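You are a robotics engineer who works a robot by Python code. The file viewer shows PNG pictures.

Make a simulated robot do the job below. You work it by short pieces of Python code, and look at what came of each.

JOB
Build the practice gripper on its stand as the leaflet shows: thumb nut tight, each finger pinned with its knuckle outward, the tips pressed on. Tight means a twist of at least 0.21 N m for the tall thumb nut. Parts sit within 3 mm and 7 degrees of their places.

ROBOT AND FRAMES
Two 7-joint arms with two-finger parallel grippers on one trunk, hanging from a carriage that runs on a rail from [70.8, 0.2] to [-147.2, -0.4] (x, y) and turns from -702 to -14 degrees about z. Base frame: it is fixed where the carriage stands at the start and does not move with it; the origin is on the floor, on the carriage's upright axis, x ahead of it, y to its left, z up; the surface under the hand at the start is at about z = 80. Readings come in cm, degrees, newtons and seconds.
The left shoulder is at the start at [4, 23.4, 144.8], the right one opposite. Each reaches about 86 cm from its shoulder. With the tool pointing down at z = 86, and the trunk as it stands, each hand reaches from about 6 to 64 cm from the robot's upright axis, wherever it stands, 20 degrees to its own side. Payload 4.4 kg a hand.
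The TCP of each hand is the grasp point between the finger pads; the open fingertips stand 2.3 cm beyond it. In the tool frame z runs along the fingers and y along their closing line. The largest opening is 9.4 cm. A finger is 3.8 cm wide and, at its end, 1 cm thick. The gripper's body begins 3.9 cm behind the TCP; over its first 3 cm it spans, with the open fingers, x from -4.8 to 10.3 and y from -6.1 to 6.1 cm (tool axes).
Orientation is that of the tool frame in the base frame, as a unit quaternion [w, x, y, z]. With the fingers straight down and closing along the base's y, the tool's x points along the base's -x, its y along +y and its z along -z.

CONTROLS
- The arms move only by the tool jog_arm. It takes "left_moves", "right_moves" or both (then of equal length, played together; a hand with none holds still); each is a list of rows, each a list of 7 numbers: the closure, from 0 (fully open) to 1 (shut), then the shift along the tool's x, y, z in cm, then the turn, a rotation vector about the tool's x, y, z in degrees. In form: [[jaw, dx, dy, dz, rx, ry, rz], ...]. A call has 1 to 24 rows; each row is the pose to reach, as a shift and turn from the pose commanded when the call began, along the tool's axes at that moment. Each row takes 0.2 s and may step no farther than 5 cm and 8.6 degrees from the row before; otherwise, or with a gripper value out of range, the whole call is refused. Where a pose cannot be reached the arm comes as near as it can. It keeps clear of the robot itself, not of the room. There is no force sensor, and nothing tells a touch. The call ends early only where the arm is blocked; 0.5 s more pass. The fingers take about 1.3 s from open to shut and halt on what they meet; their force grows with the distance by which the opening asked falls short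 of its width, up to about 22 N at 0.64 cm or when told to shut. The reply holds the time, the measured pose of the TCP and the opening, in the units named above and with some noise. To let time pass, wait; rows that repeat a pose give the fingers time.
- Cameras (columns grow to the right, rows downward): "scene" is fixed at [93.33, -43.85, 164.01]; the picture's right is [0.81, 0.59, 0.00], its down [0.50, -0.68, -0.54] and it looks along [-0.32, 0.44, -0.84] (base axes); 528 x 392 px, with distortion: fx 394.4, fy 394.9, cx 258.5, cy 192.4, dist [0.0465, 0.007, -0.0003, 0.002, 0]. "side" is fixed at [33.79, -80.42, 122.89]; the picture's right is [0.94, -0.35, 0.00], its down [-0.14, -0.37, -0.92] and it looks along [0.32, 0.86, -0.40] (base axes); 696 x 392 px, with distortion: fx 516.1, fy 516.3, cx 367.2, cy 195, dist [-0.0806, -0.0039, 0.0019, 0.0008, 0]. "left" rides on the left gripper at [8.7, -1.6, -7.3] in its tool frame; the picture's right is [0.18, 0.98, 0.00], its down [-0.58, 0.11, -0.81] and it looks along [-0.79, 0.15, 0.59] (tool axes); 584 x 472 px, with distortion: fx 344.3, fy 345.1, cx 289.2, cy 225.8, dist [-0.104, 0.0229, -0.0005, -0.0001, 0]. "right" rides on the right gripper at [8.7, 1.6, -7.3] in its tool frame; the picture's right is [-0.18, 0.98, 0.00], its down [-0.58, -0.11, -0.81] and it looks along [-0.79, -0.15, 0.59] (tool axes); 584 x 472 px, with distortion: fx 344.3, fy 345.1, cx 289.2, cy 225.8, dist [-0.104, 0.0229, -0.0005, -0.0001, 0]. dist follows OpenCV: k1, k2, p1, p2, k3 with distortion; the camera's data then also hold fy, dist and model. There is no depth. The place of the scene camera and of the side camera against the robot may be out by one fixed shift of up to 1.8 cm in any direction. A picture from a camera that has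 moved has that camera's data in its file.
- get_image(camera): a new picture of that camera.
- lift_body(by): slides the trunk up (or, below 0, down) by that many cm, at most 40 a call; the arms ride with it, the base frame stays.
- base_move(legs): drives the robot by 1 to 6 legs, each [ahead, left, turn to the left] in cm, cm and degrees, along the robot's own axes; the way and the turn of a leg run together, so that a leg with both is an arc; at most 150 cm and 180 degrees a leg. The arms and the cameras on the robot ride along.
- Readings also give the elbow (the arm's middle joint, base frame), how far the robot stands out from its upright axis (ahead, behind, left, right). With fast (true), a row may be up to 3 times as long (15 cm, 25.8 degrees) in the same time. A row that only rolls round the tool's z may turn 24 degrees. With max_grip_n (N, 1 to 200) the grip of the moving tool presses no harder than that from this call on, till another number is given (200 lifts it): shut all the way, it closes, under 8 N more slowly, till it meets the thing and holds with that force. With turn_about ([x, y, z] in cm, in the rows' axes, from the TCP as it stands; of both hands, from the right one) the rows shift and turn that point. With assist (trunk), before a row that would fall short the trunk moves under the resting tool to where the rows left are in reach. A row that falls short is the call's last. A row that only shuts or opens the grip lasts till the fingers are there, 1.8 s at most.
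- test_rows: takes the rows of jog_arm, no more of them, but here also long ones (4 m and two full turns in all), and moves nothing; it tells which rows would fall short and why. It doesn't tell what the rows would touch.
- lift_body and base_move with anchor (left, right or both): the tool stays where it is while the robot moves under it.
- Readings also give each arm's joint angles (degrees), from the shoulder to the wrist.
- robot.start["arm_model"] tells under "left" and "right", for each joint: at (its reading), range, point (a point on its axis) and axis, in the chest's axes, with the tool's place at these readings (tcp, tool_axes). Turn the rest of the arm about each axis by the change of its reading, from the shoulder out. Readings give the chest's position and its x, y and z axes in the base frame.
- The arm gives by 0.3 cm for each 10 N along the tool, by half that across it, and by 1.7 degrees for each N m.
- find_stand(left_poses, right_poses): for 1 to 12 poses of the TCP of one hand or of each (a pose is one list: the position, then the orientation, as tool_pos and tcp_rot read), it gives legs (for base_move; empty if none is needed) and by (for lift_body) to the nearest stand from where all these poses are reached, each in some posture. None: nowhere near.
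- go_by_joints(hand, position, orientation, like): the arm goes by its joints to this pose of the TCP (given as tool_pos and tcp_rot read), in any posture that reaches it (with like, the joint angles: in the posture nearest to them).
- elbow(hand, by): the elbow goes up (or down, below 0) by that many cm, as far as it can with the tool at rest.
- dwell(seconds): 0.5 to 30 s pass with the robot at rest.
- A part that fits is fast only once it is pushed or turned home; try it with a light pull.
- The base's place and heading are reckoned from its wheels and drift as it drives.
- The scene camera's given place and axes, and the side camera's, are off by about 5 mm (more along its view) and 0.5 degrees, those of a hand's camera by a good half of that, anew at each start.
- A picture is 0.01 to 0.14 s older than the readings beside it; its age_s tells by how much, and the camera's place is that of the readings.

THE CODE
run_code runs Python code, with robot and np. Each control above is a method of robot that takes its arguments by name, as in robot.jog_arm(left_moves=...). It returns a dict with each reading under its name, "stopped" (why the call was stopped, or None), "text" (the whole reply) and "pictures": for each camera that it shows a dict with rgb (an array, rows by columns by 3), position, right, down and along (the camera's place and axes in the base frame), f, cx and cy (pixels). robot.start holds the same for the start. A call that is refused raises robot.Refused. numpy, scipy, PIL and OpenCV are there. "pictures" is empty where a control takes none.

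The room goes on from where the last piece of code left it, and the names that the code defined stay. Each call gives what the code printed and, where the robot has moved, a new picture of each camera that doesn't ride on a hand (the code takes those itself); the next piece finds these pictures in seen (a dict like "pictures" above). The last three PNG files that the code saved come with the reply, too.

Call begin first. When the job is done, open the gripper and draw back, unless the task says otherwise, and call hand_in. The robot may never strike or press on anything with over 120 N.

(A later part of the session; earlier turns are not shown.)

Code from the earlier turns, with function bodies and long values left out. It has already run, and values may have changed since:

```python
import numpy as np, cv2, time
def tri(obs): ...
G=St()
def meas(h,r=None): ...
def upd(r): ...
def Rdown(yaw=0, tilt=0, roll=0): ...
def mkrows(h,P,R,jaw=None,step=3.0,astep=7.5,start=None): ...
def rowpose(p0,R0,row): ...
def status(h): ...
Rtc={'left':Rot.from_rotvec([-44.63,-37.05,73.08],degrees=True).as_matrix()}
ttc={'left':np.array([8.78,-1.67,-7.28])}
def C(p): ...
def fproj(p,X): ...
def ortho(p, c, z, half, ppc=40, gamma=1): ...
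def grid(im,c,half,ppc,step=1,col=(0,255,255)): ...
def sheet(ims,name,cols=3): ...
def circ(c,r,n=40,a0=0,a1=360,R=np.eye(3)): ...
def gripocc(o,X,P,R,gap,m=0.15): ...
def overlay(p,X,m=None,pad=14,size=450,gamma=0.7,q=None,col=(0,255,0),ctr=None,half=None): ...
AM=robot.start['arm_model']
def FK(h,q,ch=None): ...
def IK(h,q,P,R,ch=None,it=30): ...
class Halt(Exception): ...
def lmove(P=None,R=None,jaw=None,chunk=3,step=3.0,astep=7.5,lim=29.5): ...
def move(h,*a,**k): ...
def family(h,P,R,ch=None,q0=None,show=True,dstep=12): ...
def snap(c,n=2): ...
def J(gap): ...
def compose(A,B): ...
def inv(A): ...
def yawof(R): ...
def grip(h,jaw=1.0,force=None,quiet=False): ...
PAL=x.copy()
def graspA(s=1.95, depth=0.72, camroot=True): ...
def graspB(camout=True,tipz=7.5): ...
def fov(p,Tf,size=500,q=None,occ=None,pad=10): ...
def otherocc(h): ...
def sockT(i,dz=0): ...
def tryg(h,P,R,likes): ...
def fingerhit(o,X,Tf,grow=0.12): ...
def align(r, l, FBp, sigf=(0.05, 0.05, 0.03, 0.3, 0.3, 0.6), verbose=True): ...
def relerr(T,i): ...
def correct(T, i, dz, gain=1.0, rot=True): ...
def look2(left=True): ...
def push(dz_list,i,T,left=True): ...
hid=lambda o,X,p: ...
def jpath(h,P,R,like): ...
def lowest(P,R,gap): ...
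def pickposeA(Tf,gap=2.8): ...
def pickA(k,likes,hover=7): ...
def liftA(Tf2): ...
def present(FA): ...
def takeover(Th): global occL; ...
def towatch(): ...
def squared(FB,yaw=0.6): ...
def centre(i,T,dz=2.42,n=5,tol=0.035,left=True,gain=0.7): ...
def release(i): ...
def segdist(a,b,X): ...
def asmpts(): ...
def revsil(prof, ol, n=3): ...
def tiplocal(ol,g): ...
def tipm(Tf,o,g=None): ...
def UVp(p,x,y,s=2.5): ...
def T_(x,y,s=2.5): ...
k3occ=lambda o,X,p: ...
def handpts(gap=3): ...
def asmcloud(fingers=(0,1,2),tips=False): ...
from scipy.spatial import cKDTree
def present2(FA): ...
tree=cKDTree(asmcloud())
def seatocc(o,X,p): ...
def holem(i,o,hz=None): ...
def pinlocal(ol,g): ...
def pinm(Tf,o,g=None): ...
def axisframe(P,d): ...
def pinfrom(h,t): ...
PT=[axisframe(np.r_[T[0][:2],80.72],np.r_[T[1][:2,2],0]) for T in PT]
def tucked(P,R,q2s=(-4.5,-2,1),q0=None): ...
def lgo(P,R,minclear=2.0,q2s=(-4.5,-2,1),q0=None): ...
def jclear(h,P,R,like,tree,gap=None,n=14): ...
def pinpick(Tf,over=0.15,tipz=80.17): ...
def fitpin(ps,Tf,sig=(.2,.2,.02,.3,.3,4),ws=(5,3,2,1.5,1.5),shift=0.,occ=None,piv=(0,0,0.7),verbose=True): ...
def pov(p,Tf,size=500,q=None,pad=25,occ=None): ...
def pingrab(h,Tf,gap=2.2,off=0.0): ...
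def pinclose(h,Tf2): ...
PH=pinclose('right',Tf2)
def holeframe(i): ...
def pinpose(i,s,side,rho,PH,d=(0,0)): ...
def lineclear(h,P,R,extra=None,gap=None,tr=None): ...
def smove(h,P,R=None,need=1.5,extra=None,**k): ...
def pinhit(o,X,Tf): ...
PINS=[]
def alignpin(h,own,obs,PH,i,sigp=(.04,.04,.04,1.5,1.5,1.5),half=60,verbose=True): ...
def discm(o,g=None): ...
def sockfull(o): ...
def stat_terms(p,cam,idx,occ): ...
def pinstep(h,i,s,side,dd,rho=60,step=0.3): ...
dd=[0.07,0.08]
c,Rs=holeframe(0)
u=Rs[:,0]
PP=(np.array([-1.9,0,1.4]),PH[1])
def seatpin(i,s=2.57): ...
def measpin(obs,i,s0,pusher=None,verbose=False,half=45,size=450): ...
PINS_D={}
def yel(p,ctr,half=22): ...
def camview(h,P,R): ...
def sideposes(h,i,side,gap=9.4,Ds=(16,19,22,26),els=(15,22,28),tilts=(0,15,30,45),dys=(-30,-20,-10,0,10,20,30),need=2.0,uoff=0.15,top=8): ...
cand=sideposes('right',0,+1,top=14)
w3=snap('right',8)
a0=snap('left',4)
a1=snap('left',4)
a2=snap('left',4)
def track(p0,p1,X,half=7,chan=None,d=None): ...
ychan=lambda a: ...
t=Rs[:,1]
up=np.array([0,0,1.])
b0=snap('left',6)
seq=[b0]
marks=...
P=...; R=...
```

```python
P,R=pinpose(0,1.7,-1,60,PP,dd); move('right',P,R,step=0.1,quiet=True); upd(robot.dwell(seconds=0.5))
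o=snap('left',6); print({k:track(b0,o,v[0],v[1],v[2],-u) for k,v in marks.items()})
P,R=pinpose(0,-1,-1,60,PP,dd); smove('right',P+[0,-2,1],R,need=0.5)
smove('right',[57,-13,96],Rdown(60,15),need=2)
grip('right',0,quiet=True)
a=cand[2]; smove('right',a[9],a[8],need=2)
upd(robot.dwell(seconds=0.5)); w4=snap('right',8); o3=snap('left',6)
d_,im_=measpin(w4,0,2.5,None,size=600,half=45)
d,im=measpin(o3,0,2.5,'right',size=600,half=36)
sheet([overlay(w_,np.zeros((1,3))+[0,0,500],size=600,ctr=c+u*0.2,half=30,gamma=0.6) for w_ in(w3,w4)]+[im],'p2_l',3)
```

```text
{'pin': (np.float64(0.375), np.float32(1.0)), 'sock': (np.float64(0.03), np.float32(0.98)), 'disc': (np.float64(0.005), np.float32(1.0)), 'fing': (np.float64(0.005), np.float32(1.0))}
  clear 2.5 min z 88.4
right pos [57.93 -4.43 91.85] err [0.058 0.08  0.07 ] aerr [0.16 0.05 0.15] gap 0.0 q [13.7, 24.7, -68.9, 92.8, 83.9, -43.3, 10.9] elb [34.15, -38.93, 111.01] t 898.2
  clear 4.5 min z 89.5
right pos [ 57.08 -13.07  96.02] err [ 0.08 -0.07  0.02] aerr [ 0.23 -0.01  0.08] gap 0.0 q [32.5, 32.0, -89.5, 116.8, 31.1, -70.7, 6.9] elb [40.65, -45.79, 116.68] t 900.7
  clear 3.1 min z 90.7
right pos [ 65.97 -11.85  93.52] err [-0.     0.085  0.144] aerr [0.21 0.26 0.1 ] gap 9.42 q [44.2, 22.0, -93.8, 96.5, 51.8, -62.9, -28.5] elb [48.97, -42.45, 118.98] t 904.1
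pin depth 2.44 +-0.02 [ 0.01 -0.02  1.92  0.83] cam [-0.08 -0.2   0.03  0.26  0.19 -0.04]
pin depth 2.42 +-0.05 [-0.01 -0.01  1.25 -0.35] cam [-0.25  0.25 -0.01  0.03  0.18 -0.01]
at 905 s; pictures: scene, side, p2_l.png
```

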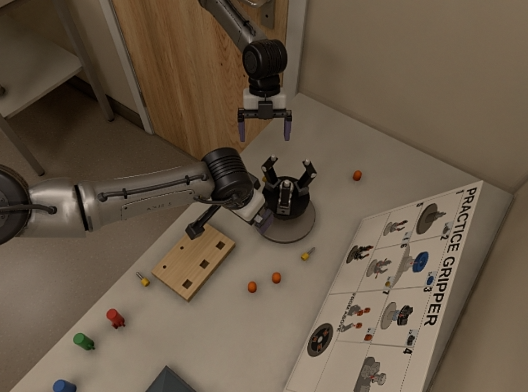

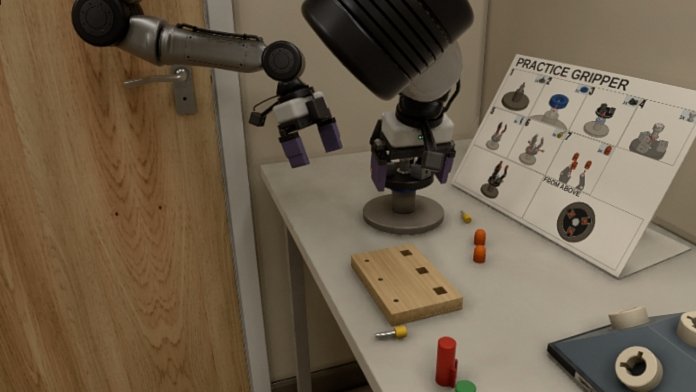

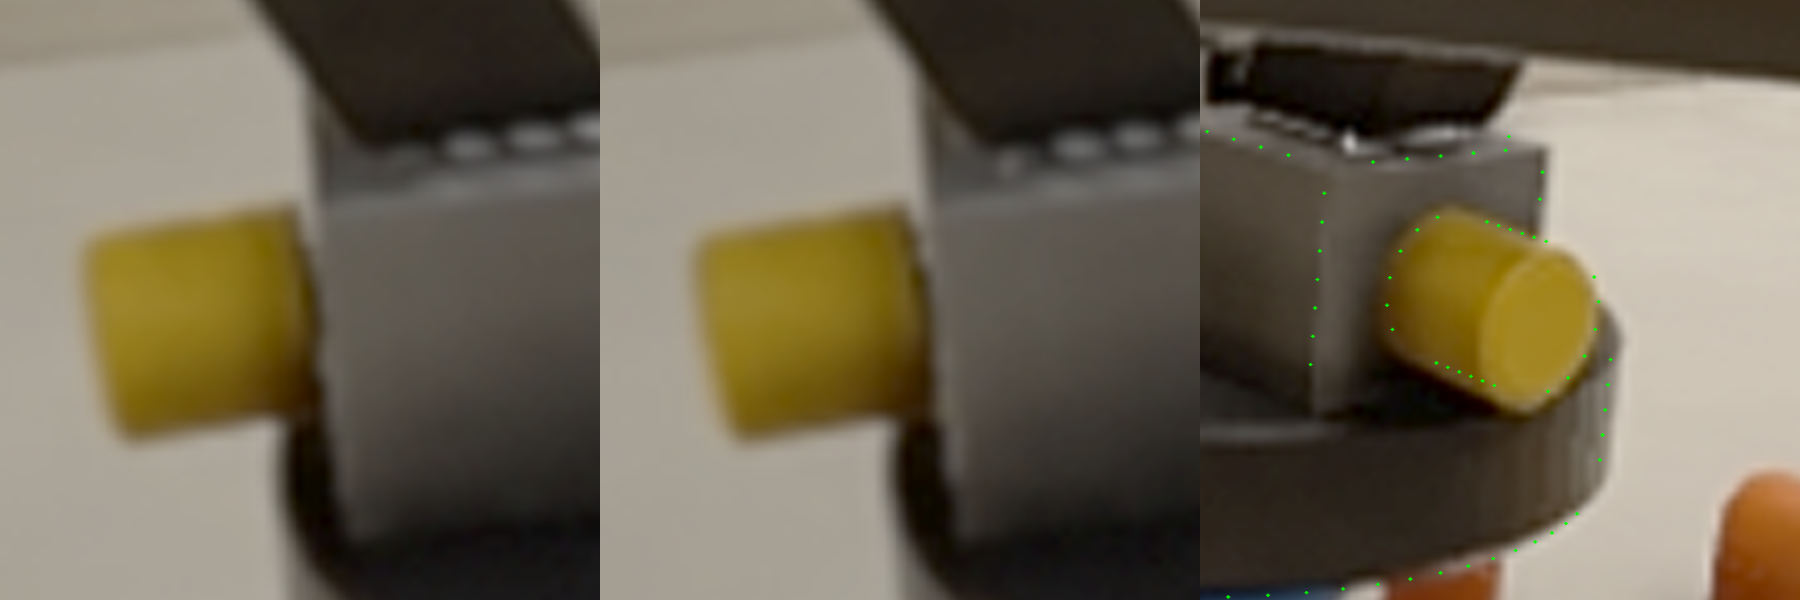

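```python
PINS.append(seatpin(0,2.44)); PINS_D[0]=PINS[-1]
def pincloud(T): return np.concatenate([T[0]+T[1][:,2]*a+0.66*(np.outer(np.cos(np.arange(8)*np.pi/4),T[1][:,0])+np.outer(np.sin(np.arange(8)*np.pi/4),T[1][:,1])) for a in(0,0.66,1.33)])
def retree(tips=()):
    global tree
    L=[asmcloud()]+[pincloud(T) for T in PINS]
    for i in tips:
        T=sockT(i,0.15); L+=[T[0]+circ([0.1,0,z],0.93,8)[0]@T[1].T for z in(10,11.3,12.4)]
    tree=cKDTree(np.concatenate(L))
retree()
print(np.array(AM['right']['range']).T); print(np.array(AM['left']['range']).T)
P,R=pinpick(PT[2]); print(P,yawof(R))
f=family('right',P,R,q0=[30,20,-80,110,40,-70,-130])
print(); f=family('right',P,R,q0=[30,20,-80,110,40,-70,170])
print(G.last['right_joint angles'])
```

```text
[[ -66.  -23. -147.    2. -164. -115. -172.]
 [ 170.  147.  147.  144.  164.  115.  172.]]
[[ -66.  -23. -147.    2. -164. -115. -172.]
 [ 170.  147.  147.  144.  164.  115.  172.]]
[ 56.502 -33.205  82.47 ] 172.4976499417413
    [  64.   26. -145.   89.   44.  -31.  -90.] [ 52.6 -47.8 127.7]
    [  57.   33. -131.   89.   45.  -39. -103.] [ 47.9 -49.9 125.4]
    [  47.   38. -114.   89.   44.  -46. -114.] [ 43.1 -50.7 122.8]
    [  36.   41.  -97.   89.   41.  -53. -124.] [ 38.6 -50.2 120.1]
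    [  25.   40.  -79.   89.   37.  -59. -133.] [ 34.6 -48.6 117.4]
    [  14.   37.  -62.   89.   33.  -65. -143.] [ 31.  -45.8 114.7]
    [   4.   32.  -46.   89.   27.  -71. -153.] [ 28.  -41.7 112.1]
    [  -3.   23.  -30.   89.   19.  -75. -165.] [ 25.9 -36.3 109.8]
    [  -5.   18.  -23.   89.   15.  -77. -171.] [ 25.5 -33.3 108.8]

    [ -9.   2.  -3.  89.   2. -80. 170.] [ 26.5 -23.7 107.4]
    [ -9.  -3.   4.  89.  -3. -80. 164.] [ 27.7 -20.5 107.4]
    [ -8.  -9.  10.  89.  -7. -79. 157.] [ 29.3 -17.6 107.7]
    [ -7. -15.  17.  89. -12. -78. 150.] [ 31.2 -14.9 108.3]
    [ -5. -20.  24.  89. -16. -77. 144.] [ 33.4 -12.5 109.1]
    [ -5. -20.  24.  89. -16. -77. 144.] [ 33.4 -12.5 109.1]
[44.1, 22.1, -93.7, 96.6, 51.7, -62.9, -28.3]
at 905 s; pictures: none, as the robot has not moved
```

```python
P,R=pinpick(PT[2])
smove('right',[60,-20,98],Rdown(100,5),need=2)
grip('right',J(4),quiet=True)
smove('right',P+[0,-1,12],Rdown(140),need=2)
smove('right',P+[0,0,6],R,need=2); upd(robot.dwell(seconds=0.5))
p1=snap('right',4)
Tf,x=fitpin([p1],PT[2],sig=(.2,.2,.02,.3,.3,3))
print(Tf[0],np.degrees(np.arctan2(Tf[1][1,2],Tf[1][0,2])))
sheet([pov(p1,Tf),overlay(p1,np.zeros((1,3))+[0,0,500],size=450,ctr=Tf[0],half=130,gamma=0.7)],'p3_a',2)
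```

```text
clear 3.4 min z 91.1
right pos [ 60.11 -19.98  98.05] err [0.11 0.02 0.05] aerr [ 0.05 -0.1  -0.1 ] gap 9.42 q [50.5, 34.5, -99.8, 114.4, 48.6, -72.7, -32.7] elb [46.45, -49.23, 123.81] t 905.9
  clear 13.8 min z 92.2
right pos [ 56.51 -34.19  94.4 ] err [ 0.008  0.015 -0.07 ] aerr [ 0.36 -0.01  0.12] gap 3.98 q [57.3, 49.7, -112.2, 111.3, 47.3, -58.0, -81.8] elb [40.48, -55.66, 129.79] t 909.2
  clear 23.4 min z 86.2
right pos [ 56.45 -33.24  88.56] err [-0.052 -0.035  0.09 ] aerr [0.12 0.11 0.16] gap 3.98 q [58.0, 41.6, -121.9, 101.3, 45.1, -49.0, -108.3] elb [44.86, -53.42, 127.51] t 910.6
n [47] mad 0.35
pin [-0.017  0.037 -0.003 -0.005 -0.05   4.179] sd [0.02 0.01 0.02 0.3  0.3  0.52] shifts [0. 0. 0.]
[ 55.777 -33.023  80.718] 176.67668490242383
at 911 s; pictures: scene, side, p3_a.png
```

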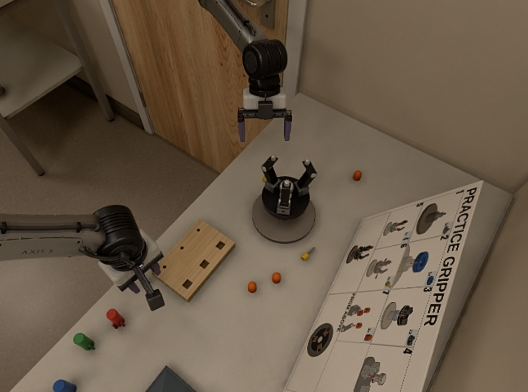

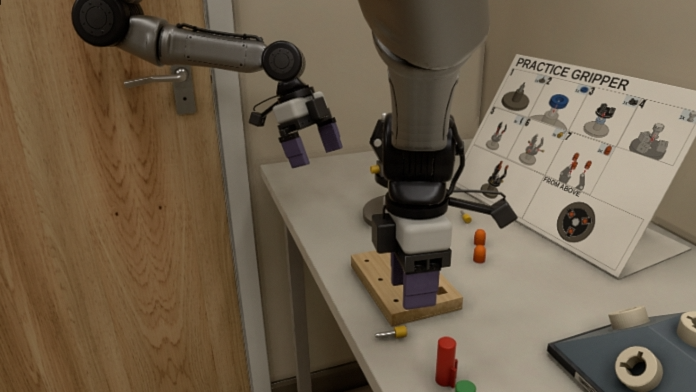

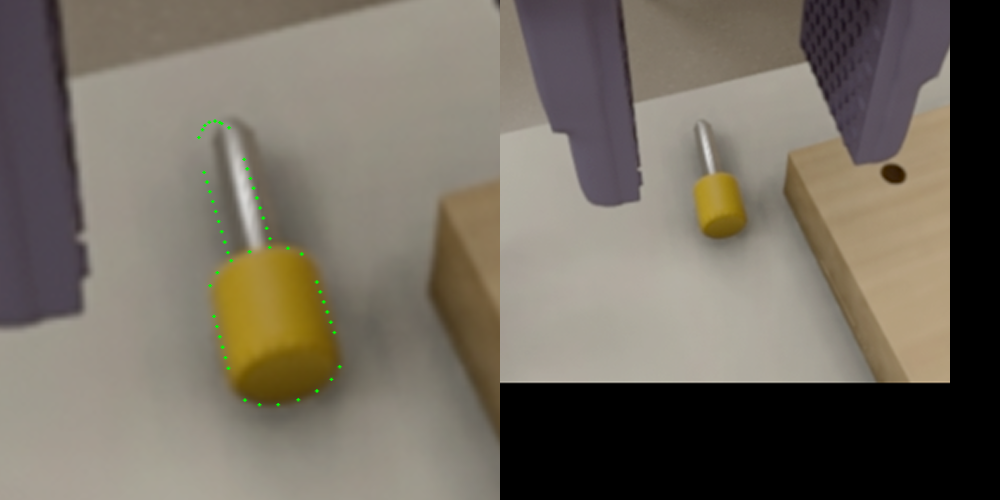

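```python
Tf,x=fitpin([p1],PT[2],sig=(.1,.1,.02,.3,.3,0.5),ws=(2,1.5,1.5))
print(Tf[0],np.degrees(np.arctan2(Tf[1][1,2],Tf[1][0,2])))
cc=[56,-32.5]
A=grid(ortho(p1,cc,82.0,4.5,70),cc,4.5,70); B=grid(ortho(p1,cc,80.72,4.5,70),cc,4.5,70)
sheet([A,B,pov(p1,Tf)],'p3_b',3)
```

```text
n [43] mad 0.239
pin [-0.02   0.037  0.002  0.013  0.1    0.204] sd [0.02 0.01 0.02 0.3  0.28 0.31] shifts [0. 0. 0.]
[ 55.769 -33.071  80.721] 172.70121599350668
at 911 s; pictures: p3_b.png
```

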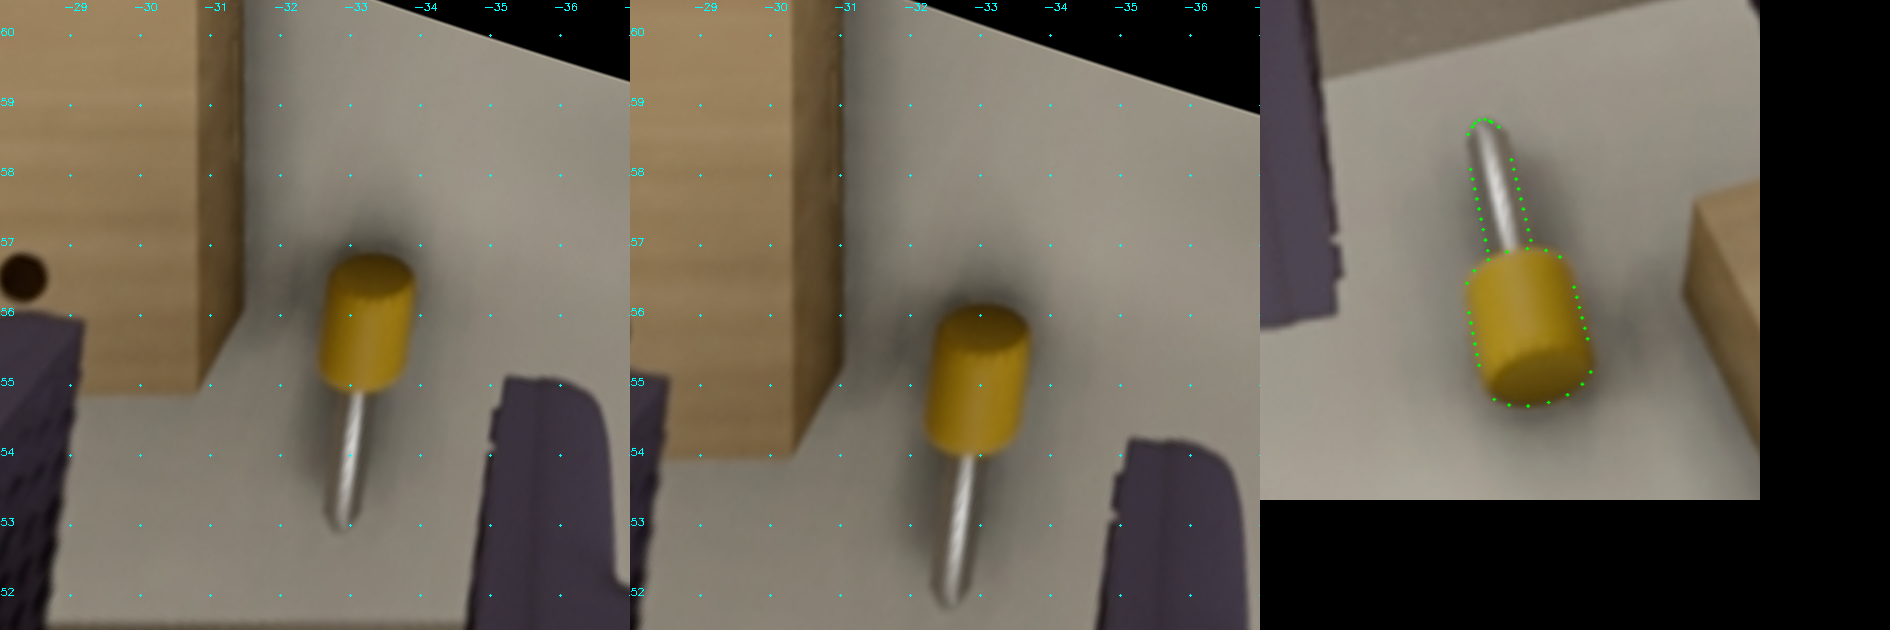

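```python
grip('right',J(2.0))
P,R=pinpick(Tf); n=np.cross([0,0,1.],Tf[1][:,2]); n/=np.linalg.norm(n); print(n)
P3=P+0.28*n
move('right',P3+[0,0,2.6],R,step=1.2); upd(robot.dwell(seconds=0.5)); p2=snap('right',4)
Tf2,x=fitpin([p2],Tf,sig=(.1,.1,.02,.3,.3,0.5),ws=(2,1.5,1.5))
P,R=pinpick(Tf2); P3=P+0.28*n
move('right',P3+[0,0,1.2],R,step=0.5); upd(robot.dwell(seconds=0.5)); p3=snap('right',4)
sheet([overlay(p_,np.zeros((1,3))+[0,0,500],size=600,ctr=Tf[0]+[0,0.8,0.5],half=100,gamma=0.7) for p_ in (p2,p3)],'p3_c',2)
```

```text
grip right gap 2.0
[-0.127 -0.992  0.   ]
right pos [ 56.45 -33.4   85.18] err [0.003 0.041 0.11 ] aerr [ 0.12  0.11 -0.15] gap 2.0 q [54.7, 39.1, -121.9, 94.8, 44.6, -45.4, -109.1] elb [44.9, -52.13, 125.64] t 913.6
n [31] mad 0.385
pin [ 0.144 -0.024 -0.007  0.007  0.058 -0.49 ] sd [0.02 0.01 0.02 0.3  0.27 0.38] shifts [0. 0. 0.]
right pos [ 56.59 -33.41  83.71] err [-0.     0.067  0.04 ] aerr [0.12 0.11 0.34] gap 2.0 q [53.4, 37.7, -121.9, 91.6, 45.0, -43.9, -109.8] elb [44.96, -51.12, 125.03] t 915.0
at 916 s; pictures: scene, side, p3_c.png
```

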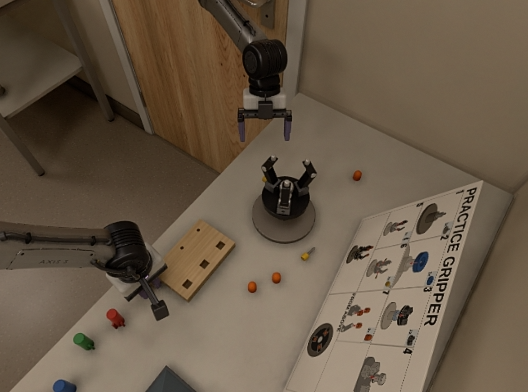

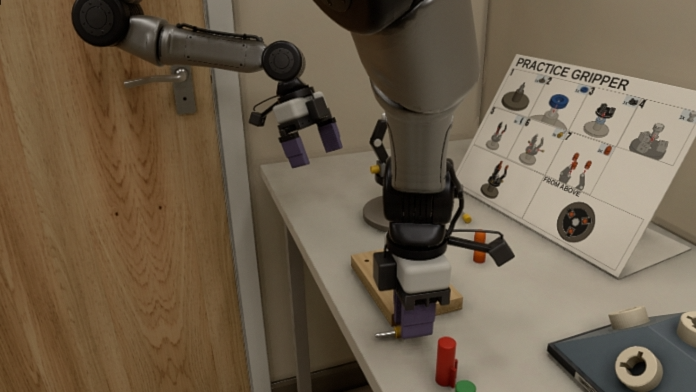

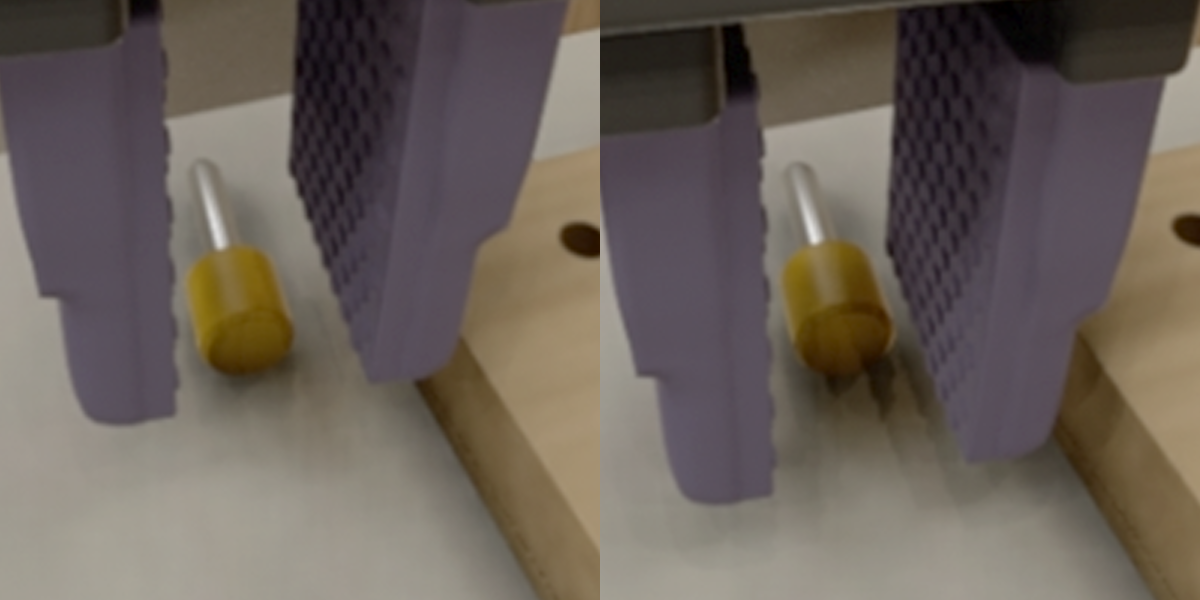

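```python
Tf3,x=fitpin([p1,p2,p3],Tf,sig=(.1,.1,.1,.3,.3,0.5),ws=(3,2,1.5,1.5),shift=0.05)
Tf4,x=fitpin([p3],Tf,sig=(.1,.1,.02,.3,.3,0.5),ws=(3,2,1.5,1.5))
print(Tf3[0],Tf4[0])
P,R=pinpick(Tf4); P3=P+0.28*n
move('right',P3,R,step=0.3); upd(robot.dwell(seconds=0.5)); p4=snap('right',4)
Tf5,x=fitpin([p4],Tf4,sig=(.1,.1,.02,.3,.3,0.5),ws=(3,2,1.5,1.5))
sheet([pov(p1,Tf3),pov(p2,Tf3),pov(p3,Tf4),overlay(p4,pinm(Tf5,C(p4)['position'])[0][pinm(Tf5,C(p4)['position'])[2]],size=500,ctr=Tf[0]+[0,0.8,0.5],half=100,gamma=0.7)],'p3_d',2)
```

```text
n [45, 27, 25] mad 0.285
pin [ 0.026  0.001 -0.033  0.031  0.244 -0.256] sd [0.04 0.03 0.05 0.3  0.25 0.27] shifts [ 0.03 -0.   -0.02 -0.05  0.01  0.05  0.02 -0.01 -0.01]
n [25] mad 0.221
pin [ 0.018 -0.    -0.002  0.008  0.062 -0.263] sd [0.02 0.01 0.02 0.3  0.27 0.43] shifts [0. 0. 0.]
[ 55.795 -33.073  80.685] [ 55.786 -33.075  80.719]
right pos [ 56.49 -33.53  82.5 ] err [ 0.026 -0.083  0.03 ] aerr [0.12 0.11 0.11] gap 2.0 q [52.2, 36.7, -121.9, 89.2, 44.9, -42.6, -110.1] elb [45.13, -50.55, 124.12] t 916.8
n [28] mad 0.307
pin [ 0.022 -0.06  -0.004 -0.    -0.001 -0.102] sd [0.03 0.01 0.02 0.3  0.26 0.4 ] shifts [0. 0. 0.]
at 917 s; pictures: scene, side, p3_d.png
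```

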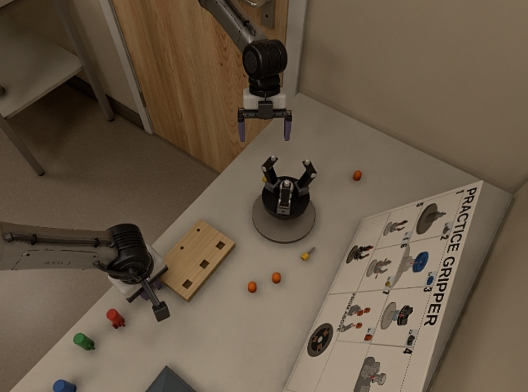

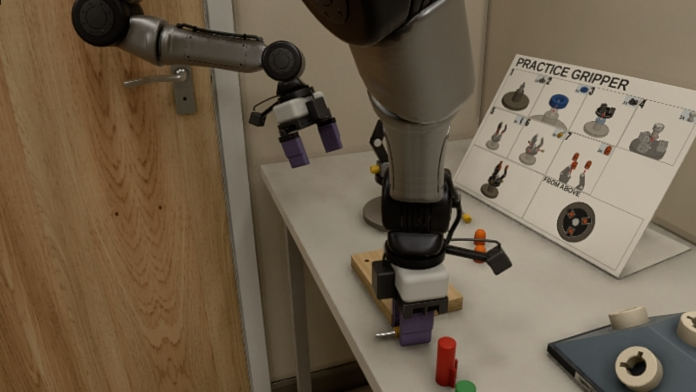

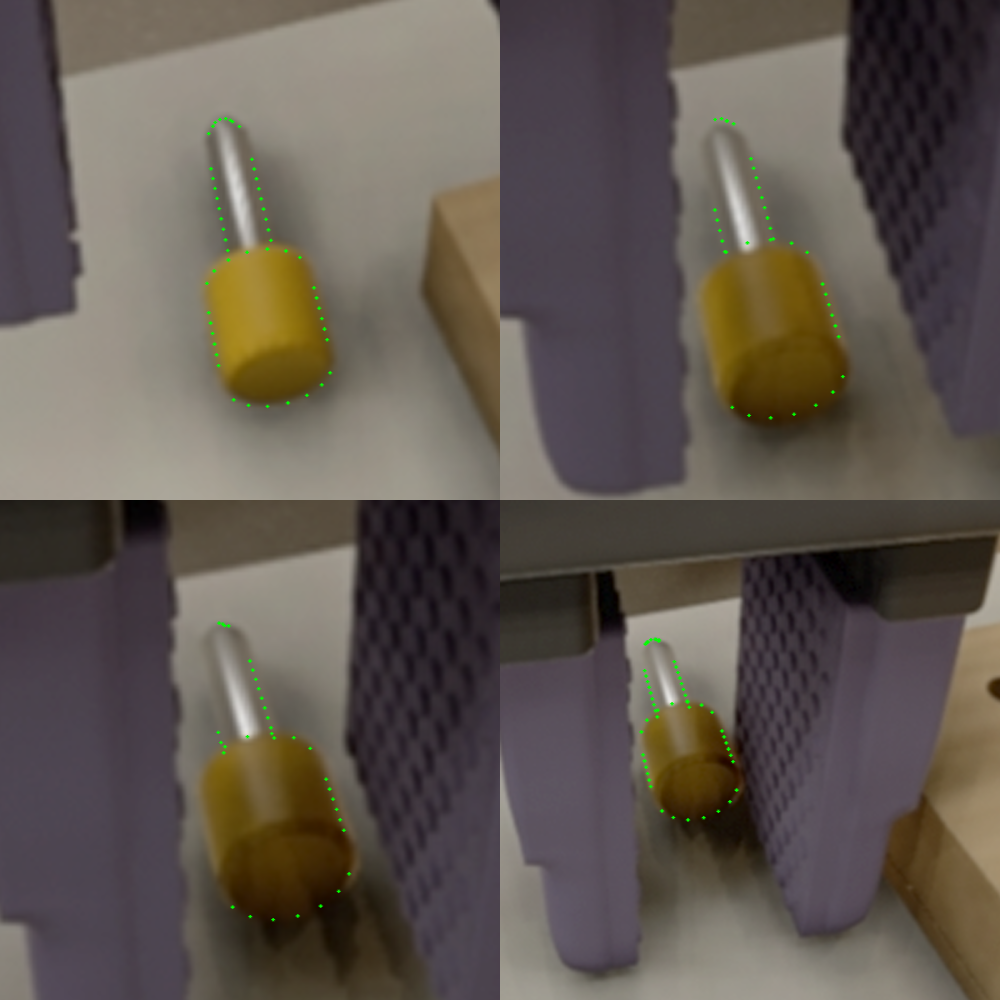

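```python
grip('right',1,6); g=grip('right',1,200)
if not 1.15<g<1.45: raise Halt('odd grip')
move('right',P3+[0,0,1],step=0.4,quiet=True); move('right',P3+[0,0,6],step=1.5); upd(robot.dwell(seconds=0.5))
PH=(np.array([-0.72,0,1.75]),np.array([[0,0,-1.],[0,-1,0],[-1,0,0]]))
p5=snap('right',4); T0=compose(p5['cmd'],PH)
T1,x=fitpin([p5],T0,sig=(.1,.1,.1,1,1,1),ws=(3,2,1.5,1.5))
print(compose(inv(p5['cmd']),T1))
sheet([pov(p5,T0),pov(p5,T1)],'p3_e',2)
for i,side in((1,1),):
    for s in(-3,0,2.0):
        P,R=pinpose(i,s,side,60,PH); q,e,el=IK('right',[29,22,-90,88,-35,-29,-11],P,R,it=80); print(s,P.round(1),q.round(0),round(e,2),el.round(1))
print(holeframe(1))
```

```text
grip right gap 1.32
grip right gap 1.23
right pos [ 56.61 -33.43  88.56] err [0.146 0.017 0.09 ] aerr [ 0.11 -0.01  0.11] gap 1.23 q [57.9, 42.0, -121.5, 101.3, 45.2, -49.1, -108.6] elb [44.47, -53.37, 128.02] t 922.1
n [1] mad 0.039
pin [ 0.016  0.006 -0.012  0.     0.001  0.001] sd [0.07 0.1  0.08 1.   1.   1.  ] shifts [0. 0. 0.]
(array([-0.705, -0.008,  1.762]), array([[ 0., -0., -1.],
       [-0., -1.,  0.],
       [-1.,  0., -0.]]))
-3 [ 73.9 -13.6  90.9] [ 31.  24. -89.  85. -34. -23.  -9.] 0.0 [ 42.5 -41.6 114.6]
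0 [ 72.6 -10.9  90.9] [ 30.  23. -90.  86. -35. -26. -10.] 0.0 [ 42.3 -40.4 113.8]
2.0 [71.7 -9.1 90.9] [ 29.  21. -90.  87. -35. -29. -11.] 0.0 [ 42.1 -39.5 113.3]
(array([71.808, -6.116, 90.   ]), array([[ 0.458,  0.889,  0.   ],
       [-0.889,  0.458,  0.   ],
       [ 0.   ,  0.   ,  1.   ]]))
at 923 s; pictures: scene, side, p3_e.png
```

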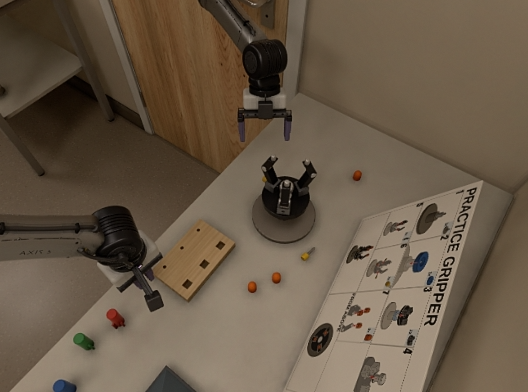

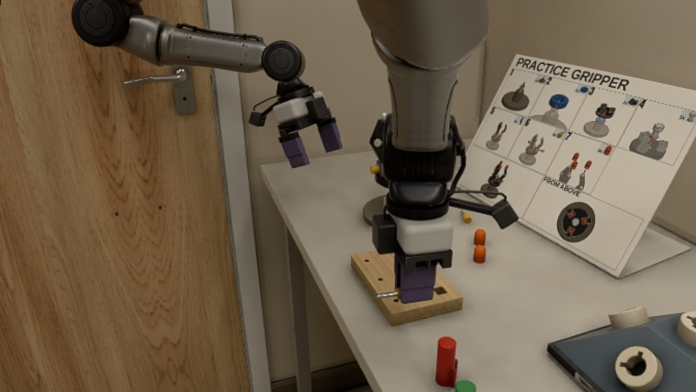

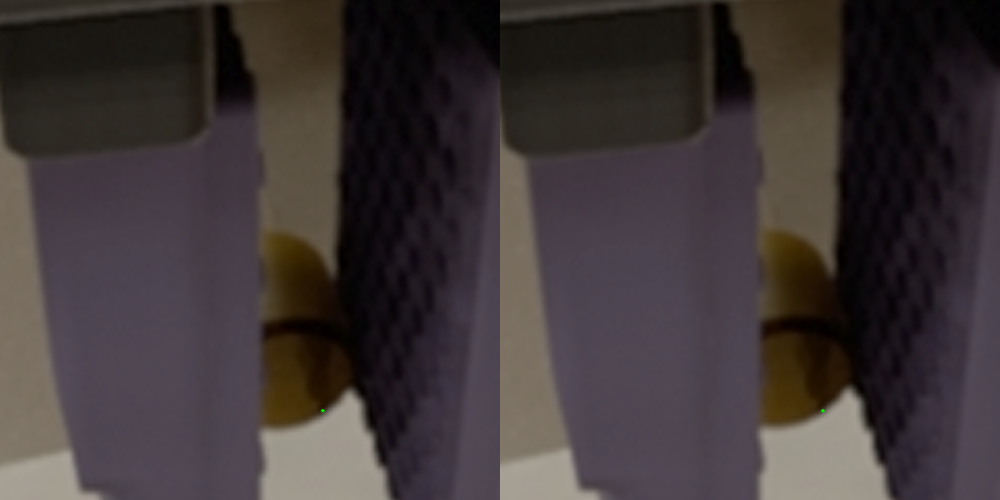

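```python
sc=seen['scene'] if 'scene' in seen else None
sp=robot.get_image(camera='scene')['pictures']['scene']; sd_=robot.get_image(camera='side')['pictures']['side']
```

```text
at 923 s; pictures: none, as the robot has not moved
```

```python
sp['cam']='scene'; sd_['cam']='side'
try:
    LT=tri([(sp,(483,181)),(sd_,(517,55))]); LB=tri([(sp,(363,219)),(sd_,(452,184))]); print(LT,LB)
except Exception as e: print('err',e)
A_=np.array([85.3,8.3,80.05]);B_=np.array([91,-33,80.05]); upv=LT[0]-LB[0]; print(upv)
leaf=np.array([A_+(B_-A_)*a+upv*b for a in np.linspace(0,1,30) for b in np.linspace(0,1,22)]); ltree=cKDTree(leaf)
def armpts(h,q):
    a,b,pts,_=FK(h,q); return np.r_[np.linspace(pts[3],pts[5],14),np.linspace(pts[5],a-9*b[:,2],4)]
def obsposes(h,i,other,azs,els=(25,35,45,55),Ds=(18,21,24,27),tilts=(-15,0,15,30),dys=(-25,0,25),seeds=None,need=2.5,top=12,gap=9.4):
    c,Rs=holeframe(i); u,t,up=Rs.T; out=[]; oh='left' if h=='right' else 'right'
    X=np.array([c+u*a+up*b for a in(0.05,0.6,1.2) for b in(-0.3,0.3)])
    OP=np.concatenate([P_+handpts(1.3)@R_.T for P_,R_,q_ in other]); otree=cKDTree(OP); atree=cKDTree(np.concatenate([armpts(oh,q_) for P_,R_,q_ in other]))
    for D in Ds:
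      for el in els:
        for az in azs:
            o=c+D*np.array([np.cos(np.radians(az))*np.cos(np.radians(el)),np.sin(np.radians(az))*np.cos(np.radians(el)),np.sin(np.radians(el))])
            if seatocc(o,X,None).any() or gripocc(o,X,other[0][0],other[0][1],1.3,0.05).any(): continue
            for dy in dys:
                for tl in tilts:
                    R=Rdown(az+180+dy,tl); P=o-R@ttc[h]; v=(X-o)@(R@Rtc[h])
                    if (abs(v[:,0]/v[:,2])>0.66).any() or (abs(v[:,1]/v[:,2])>0.54).any(): continue
                    if gripocc(o,X,P,R,gap).any(): continue
                    W=P+handpts(gap)@R.T; d=min(tree.query(W)[0].min(),ltree.query(W)[0].min()-1,otree.query(W)[0].min()-2,atree.query(W)[0].min()-7)
                    if d<need or W[:,2].min()<84.5: continue
                    for sd in seeds:
                        q,e,elb=IK(h,sd,P,R,it=50)
                        if e>0.05 or (h=='left' and elb[1]>29): continue
                        A=armpts(h,q); da=min(tree.query(A)[0].min()-5.5,ltree.query(A)[0].min()-5.5,otree.query(A)[0].min()-7,atree.query(A)[0].min()-13)
                        if da<need: continue
                        out.append((D,el,az,round((az+180+dy+180)%360-180),tl,round(d,1),round(da,1),P.round(1),q.round(0),elb.round(0),R,P)); break
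    for k,a in enumerate(out[:top]): print(k,*a[:10])
    return out
oth=[]
for s in(0,2.0,-3):
    P,R=pinpose(1,s,1,60,PH); q,e,el=IK('right',[29,22,-90,88,-35,-29,-11],P,R,it=80); oth.append((P,R,q))
cand=obsposes('left',1,oth,azs=(-10,5,15,25,35),seeds=[[0,-4,0,90,0,-80,-120],[0,-4,0,90,0,-80,160]],top=30)
```

```text
(array([101.105,  10.232, 107.718]), [0.124, 0.124]) (array([86.136,  7.855, 81.843]), [0.069, 0.069])
[14.969  2.377 25.875]
0 21 25 25 -155 15 2.7 4.2 [80.3 -4.  93.9] [  13.   -7.   -5.   83.    6. -105. -127.] [ 55.  12. 109.]
1 21 35 25 -155 0 2.8 3.7 [80.1 -4.1 94.5] [   9.   -7.  -10.   89.   -5.  -99. -124.] [ 52.  13. 109.]
2 24 35 5 160 0 3.1 6.4 [82.6 -3.  96.3] [  14.    5.  -21.   89.   10. -101. -158.] [ 58.  18. 109.]
3 24 35 5 -175 0 3.1 5.7 [82.8 -6.8 96.3] [  16.   -4.  -16.   84.    0. -100. -138.] [ 57.  13. 110.]
4 24 35 15 170 0 3.8 5.9 [81.9 -1.1 96.3] [  11.    4.  -18.   92.    8. -102. -151.] [ 56.  19. 109.]
5 24 35 15 -165 0 4.6 5.7 [82.7 -4.9 96.3] [  14.   -5.  -12.   87.   -2. -101. -132.] [ 56.  13. 109.]
6 24 35 25 -180 0 3.8 4.8 [80.8  0.5 96.3] [   8.    3.  -14.   96.    5. -103. -145.] [ 54.  19. 108.]
7 24 35 25 -155 0 4.6 5.7 [82.4 -3.  96.3] [  11.   -6.   -9.   90.   -4. -102. -126.] [ 54.  13. 109.]
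8 24 35 35 -170 0 2.7 3.8 [79.6  2.  96.3] [   5.    2.  -11.   99.    3. -104. -138.] [ 52.  19. 108.]
9 24 35 35 -145 0 3.1 5.8 [81.7 -1.2 96.3] [   9.   -7.   -6.   93.   -6. -102. -119.] [ 53.  13. 109.]
10 24 45 5 160 -15 3.2 4.8 [82.  -4.  97.4] [   9.    6.  -24.   98.    3.  -90. -155.] [ 55.  20. 108.]
11 24 45 5 160 0 3.3 6.4 [79.9 -3.2 99.5] [  12.    5.  -22.   98.    9. -107. -156.] [ 56.  19. 109.]
12 24 45 5 -175 0 3.3 6.7 [80.1 -7.1 99.5] [  13.   -5.  -17.   93.   -1. -107. -137.] [ 55.  13. 109.]
13 24 45 15 170 -15 3.9 4.4 [81.5 -2.2 97.4] [   7.    5.  -21.  100.   -1.  -92. -148.] [ 53.  20. 108.]
14 24 45 15 170 0 3.7 6.0 [79.3 -1.8 99.5] [   9.    3.  -19.  101.    7. -108. -150.] [ 55.  19. 108.]
15 24 45 15 -165 0 4.4 6.5 [80.2 -5.6 99.5] [  11.   -6.  -14.   95.   -3. -107. -131.] [ 54.  13. 109.]
16 24 45 25 -180 -15 2.7 3.5 [80.7 -0.6 97.4] [   4.    4.  -19.  102.   -5.  -93. -142.] [ 52.  20. 108.]
17 24 45 25 -180 0 3.6 5.3 [78.4 -0.6 99.5] [   7.    2.  -16.  103.    4. -109. -143.] [ 53.  18. 108.]
18 24 45 25 -155 0 3.1 6.4 [79.9 -4.2 99.5] [   9.   -7.  -11.   97.   -6. -108. -125.] [ 53.  12. 109.]
19 24 45 35 -170 0 2.8 4.6 [77.4  0.5 99.5] [   4.    0.  -13.  106.    1. -110. -136.] [ 51.  18. 108.]
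20 24 55 5 -175 -15 2.8 5.0 [ 79.2  -7.1 100.1] [   7.   -4.  -23.  100.  -12.  -98. -135.] [ 52.  14. 108.]
21 24 55 5 -150 0 2.8 7.7 [ 78.7 -10.7 102.1] [  13.  -15.  -13.   94.  -12. -109. -117.] [ 52.   7. 110.]
22 24 55 15 170 -15 2.8 4.6 [ 78.4  -3.  100.1] [   4.    4.  -23.  107.   -3.  -97. -147.] [ 52.  20. 108.]
23 24 55 15 -165 -15 3.1 4.9 [ 79.2  -5.8 100.1] [   6.   -6.  -20.  101.  -16. -100. -128.] [ 51.  14. 108.]
24 24 55 15 -140 0 2.6 8.5 [ 79.4  -9.5 102.1] [  12.  -16.  -10.   94.  -14. -109. -111.] [ 52.   7. 111.]
25 24 55 25 -180 -15 2.8 4.4 [ 77.8  -2.  100.1] [   2.    2.  -21.  109.   -7.  -99. -140.] [ 50.  19. 108.]
26 24 55 25 -155 -15 2.5 4.8 [ 79.1  -4.6 100.1] [   5.   -8.  -17.  101.  -19. -101. -122.] [ 50.  13. 108.]
27 27 35 -10 145 0 4.0 7.9 [85.4 -6.3 98. ] [  22.    5.  -26.   83.   14. -100. -169.] [ 62.  16. 111.]
28 27 35 -10 170 0 4.4 7.1 [ 84.7 -10.1  98. ] [  22.   -4.  -21.   79.    4. -100. -148.] [ 60.  11. 111.]
29 27 35 5 160 0 3.4 8.0 [85.  -2.7 98. ] [  18.    5.  -20.   88.   11. -102. -159.] [ 60.  18. 110.]
at 923 s; pictures: none, as the robot has not moved
```

```python
def wclear(h,P,R,gap=None,extra=None,verbose=True):
    # hand and arm clearance along the straight way, against assembly, leaflet and the other arm
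    oh='left' if h=='right' else 'right'; cur=G.cmd[h]; H=handpts(gap or G.last[h+'_finger_gap'])
    if extra is not None: H=np.r_[H,extra]
    ot=cKDTree(G.cmd[oh][0]+handpts(G.last[oh+'_finger_gap'])@G.cmd[oh][1].T); at=cKDTree(armpts(oh,np.array(G.last[oh+'_joint angles'])))
    q=np.array(G.last[h+'_joint angles']); res=[]
    for row in mkrows(h,np.array(P,float),R,step=1.5,astep=5):
        a,b=rowpose(*cur,row); W=a+H@b.T; q,e,el=IK(h,q,a,b); A=armpts(h,q)
        res.append([tree.query(W)[0].min(),tree.query(A)[0].min()-5.5,min(ltree.query(W)[0].min()-1,ltree.query(A)[0].min()-5.5),min(ot.query(W)[0].min()-2,at.query(W)[0].min()-7,ot.query(A)[0].min()-7,at.query(A)[0].min()-13),W[:,2].min()-82,-e])
    m=np.min(res,0)
    if verbose: print('  hand %.1f arm %.1f leaflet %.1f other %.1f z %.1f ik %.2f'%tuple(m),'q',q.round(0))
    return m
def wmove(h,P,R=None,need=2.0,needz=2.0,extra=None,**k):
    R=G.cmd[h][1] if R is None else R; m=wclear(h,P,R,extra=extra)
    if m[0]<need or m[1:4].min()<2 or m[4]<needz or m[5]<-0.1: raise Halt('clearance')
    lmove(P,R,**k) if h=='left' else move(h,np.array(P,float),R,**k)
pinx=np.array([[-2.,0,1.75],[-3.3,0,1.75],[-4.6,0,1.75]])
wmove('right',[60,-30,97],Rdown(150),extra=pinx)
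P,R=pinpose(1,-3,1,60,PH)
wmove('right',[70,-20,97],Rdown(117.2,0,0),extra=pinx)
wmove('right',P+[0,-3,3],R,extra=pinx)
wmove('right',P,R,extra=pinx)
```

```text
hand 20.7 arm 21.8 leaflet 26.6 other 28.2 z 5.4 ik -0.00 q [  62.   43. -113.  112.   51.  -63.  -86.]
right pos [ 60.   -30.05  97.06] err [-0.   -0.05  0.06] aerr [-0.03 -0.11 -0.13] gap 1.23 q [61.7, 43.2, -112.5, 112.6, 50.6, -62.9, -86.5] elb [45.13, -54.02, 129.83] t 923.9
  hand 9.1 arm 10.4 leaflet 21.0 other 22.3 z 12.7 ik -0.00 q [  57.   24. -101.   96.   56.  -71.  -56.]
right pos [ 70.15 -20.03  97.11] err [ 0.15 -0.03  0.11] aerr [0.31 0.08 0.03] gap 1.23 q [57.7, 24.1, -101.5, 96.5, 56.3, -70.8, -56.3] elb [53.13, -45.39, 125.52] t 925.4
  hand 4.9 arm 8.2 leaflet 15.8 other 20.8 z 9.2 ik -0.00 q [ 26.  29. -77.  91. -16. -20. -33.]
right pos [ 73.89 -16.61  94.01] err [-0.058 -0.025  0.135] aerr [-0.   -0.07 -0.04] gap 1.23 q [25.4, 28.9, -76.2, 91.7, -15.4, -20.4, -34.6] elb [38.87, -43.36, 114.3] t 927.6
  hand 2.9 arm 5.1 leaflet 14.0 other 18.1 z 6.2 ik -0.00 q [ 21.  23. -74.  85. -20. -18. -34.]
right pos [ 74.01 -13.53  91.01] err [0.062 0.055 0.135] aerr [-0.14  0.01 -0.02] gap 1.23 q [21.6, 23.2, -73.9, 85.1, -20.1, -18.4, -34.6] elb [38.57, -39.13, 111.84] t 928.4
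at 928 s; pictures: scene, side
```

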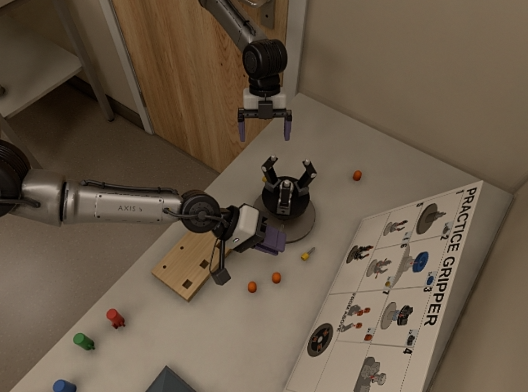

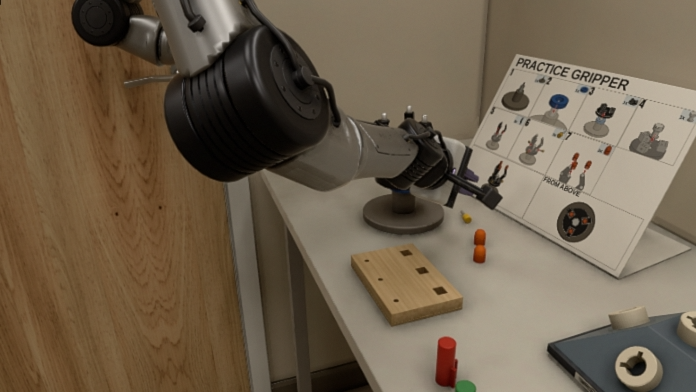

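```python
a=cand[4]
wmove('left',[63,14,97],Rdown(-75,5))
wmove('left',[73,14,98],Rdown(-130,0))
wmove('left',[81,8,97],Rdown(-172,0))
wmove('left',a[11],a[10])
upd(robot.dwell(seconds=0.5))
ob=snap('left',4); c,Rs=holeframe(1); u,t,up=Rs.T
sheet([overlay(ob,np.zeros((1,3))+[0,0,500],size=700,ctr=c+u*2,half=110,gamma=0.6)],'p3_f',1)
```

```text
hand 9.2 arm 10.8 leaflet 21.0 other 18.3 z 7.9 ik -0.00 q [-28.   9.  -4. 128.  10. -96. -45.]
elbow lowered [30.91, 30.06, 111.83] [30.91, 30.06, 111.83]
elbow lowered [34.38, 31.15, 110.81] [34.38, 31.15, 110.81]
left pos [62.9  14.01 96.97] err [-0.1   0.01 -0.03] aerr [ 0.16  0.1  -0.12] gap 9.39 q [-28.0, 9.2, -4.5, 128.7, 9.6, -96.5, -44.9] elb [34.38, 31.15, 110.81] t 931.4
Traceback (most recent call last):
  File "code129", line 2, in <module>
    wmove('left',[63,14,97],Rdown(-75,5))
    ~~~~~^^^^^^^^^^^^^^^^^^^^^^^^^^^^^^^^
  File "code128", line 16, in wmove
    lmove(P,R,**k) if h=='left' else move(h,np.array(P,float),R,**k)
    ~~~~~^^^^^^^^^
  File "code20", line 38, in lmove
    if r['left_elbow'][1]>lim+1.5: status(h); raise Halt('elbow too far out')
                                              ^^^^^^^^^^^^^^^^^^^^^^^^^^^^^^^
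Halt: elbow too far out
at 931 s; pictures: scene, side
```

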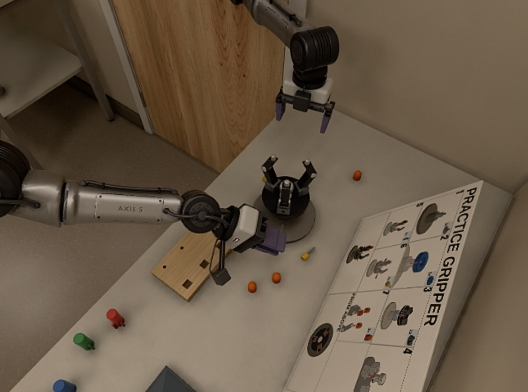

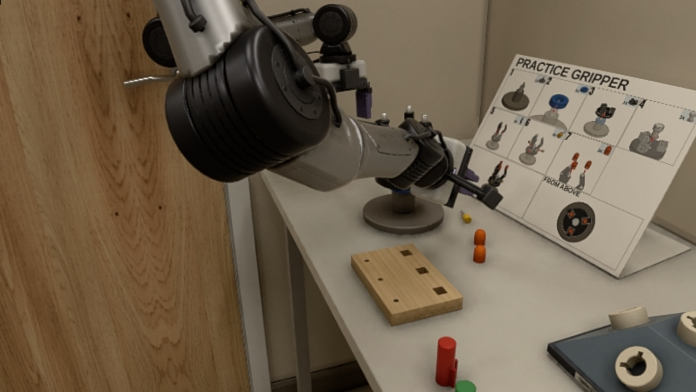

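```python
lgo([75,13,98],Rdown(-140,0),q2s=(-2,0,2))
wclear('left',[81,8,97],Rdown(-172,0))
```

```text
q [  -7.   -1.    6.  115.   -1. -108. -126.] err 0.00 elb [ 44.   20.7 107.3] hand clear 5.8 arm clear 8.1 min z 94.4 max elb y 31.2
gbj ik err 0.0 q [  -7.   -1.    6.  115.   -1. -108. -126.] max elbow y 31.2 min z 96.9
left pos [74.94 12.97 98.05] err [-0.06 -0.03  0.05] aerr [ 0.18  0.19 -0.23] gap 9.39 q [-7.4, -1.5, 5.9, 115.2, -0.9, -107.8, -126.1] elb [44.04, 20.6, 107.19] t 933.7
  hand 5.2 arm 7.1 leaflet 5.3 other 11.9 z 12.7 ik -0.00 q [   3.    6.   -5.  102.    6. -105. -146.]
at 934 s; pictures: scene, side
```

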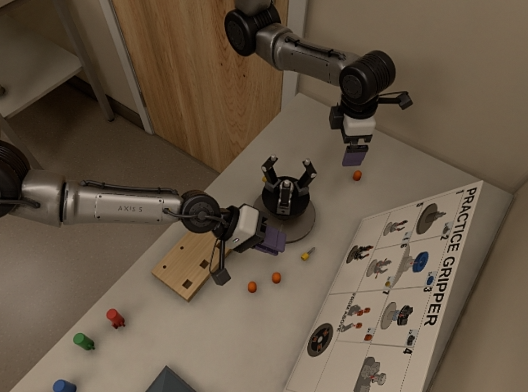

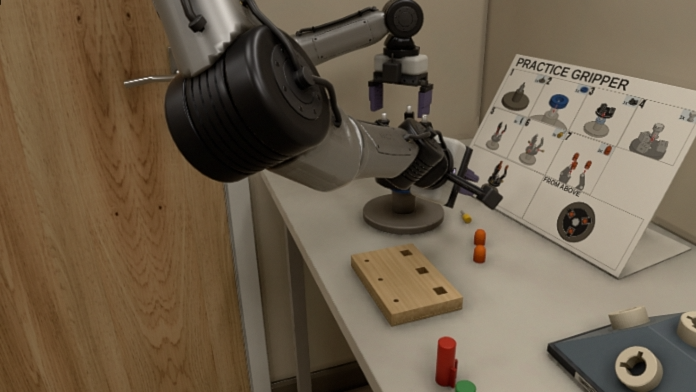

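```python
a=cand[4]
wmove('left',[81,8,97],Rdown(-172,0))
wmove('left',a[11],a[10])
upd(robot.dwell(seconds=0.5))
ob=snap('left',4); c,Rs=holeframe(1); u,t,up=Rs.T
sheet([overlay(ob,np.zeros((1,3))+[0,0,500],size=700,ctr=c+u*2,half=110,gamma=0.6)],'p3_f',1)
```

```text
hand 5.2 arm 7.1 leaflet 5.3 other 11.9 z 12.7 ik -0.00 q [   3.    6.   -5.  102.    6. -105. -146.]
left pos [81.    7.97 97.05] err [ 0.   -0.03  0.05] aerr [ 0.33  0.14 -0.2 ] gap 9.39 q [3.4, 6.1, -5.5, 102.3, 6.4, -105.3, -145.1] elb [52.02, 22.39, 108.01] t 935.6
  hand 4.4 arm 5.6 leaflet 4.9 other 4.1 z 12.0 ik -0.00 q [  11.    3.  -16.   92.    6. -102. -153.]
left pos [81.95 -1.19 96.15] err [ 0.083 -0.056 -0.105] aerr [ 0.09 -0.24  0.02] gap 9.39 q [11.2, 3.2, -16.7, 92.2, 6.1, -101.9, -152.6] elb [55.82, 17.9, 108.52] t 937.3
at 938 s; pictures: scene, side, p3_f.png
```

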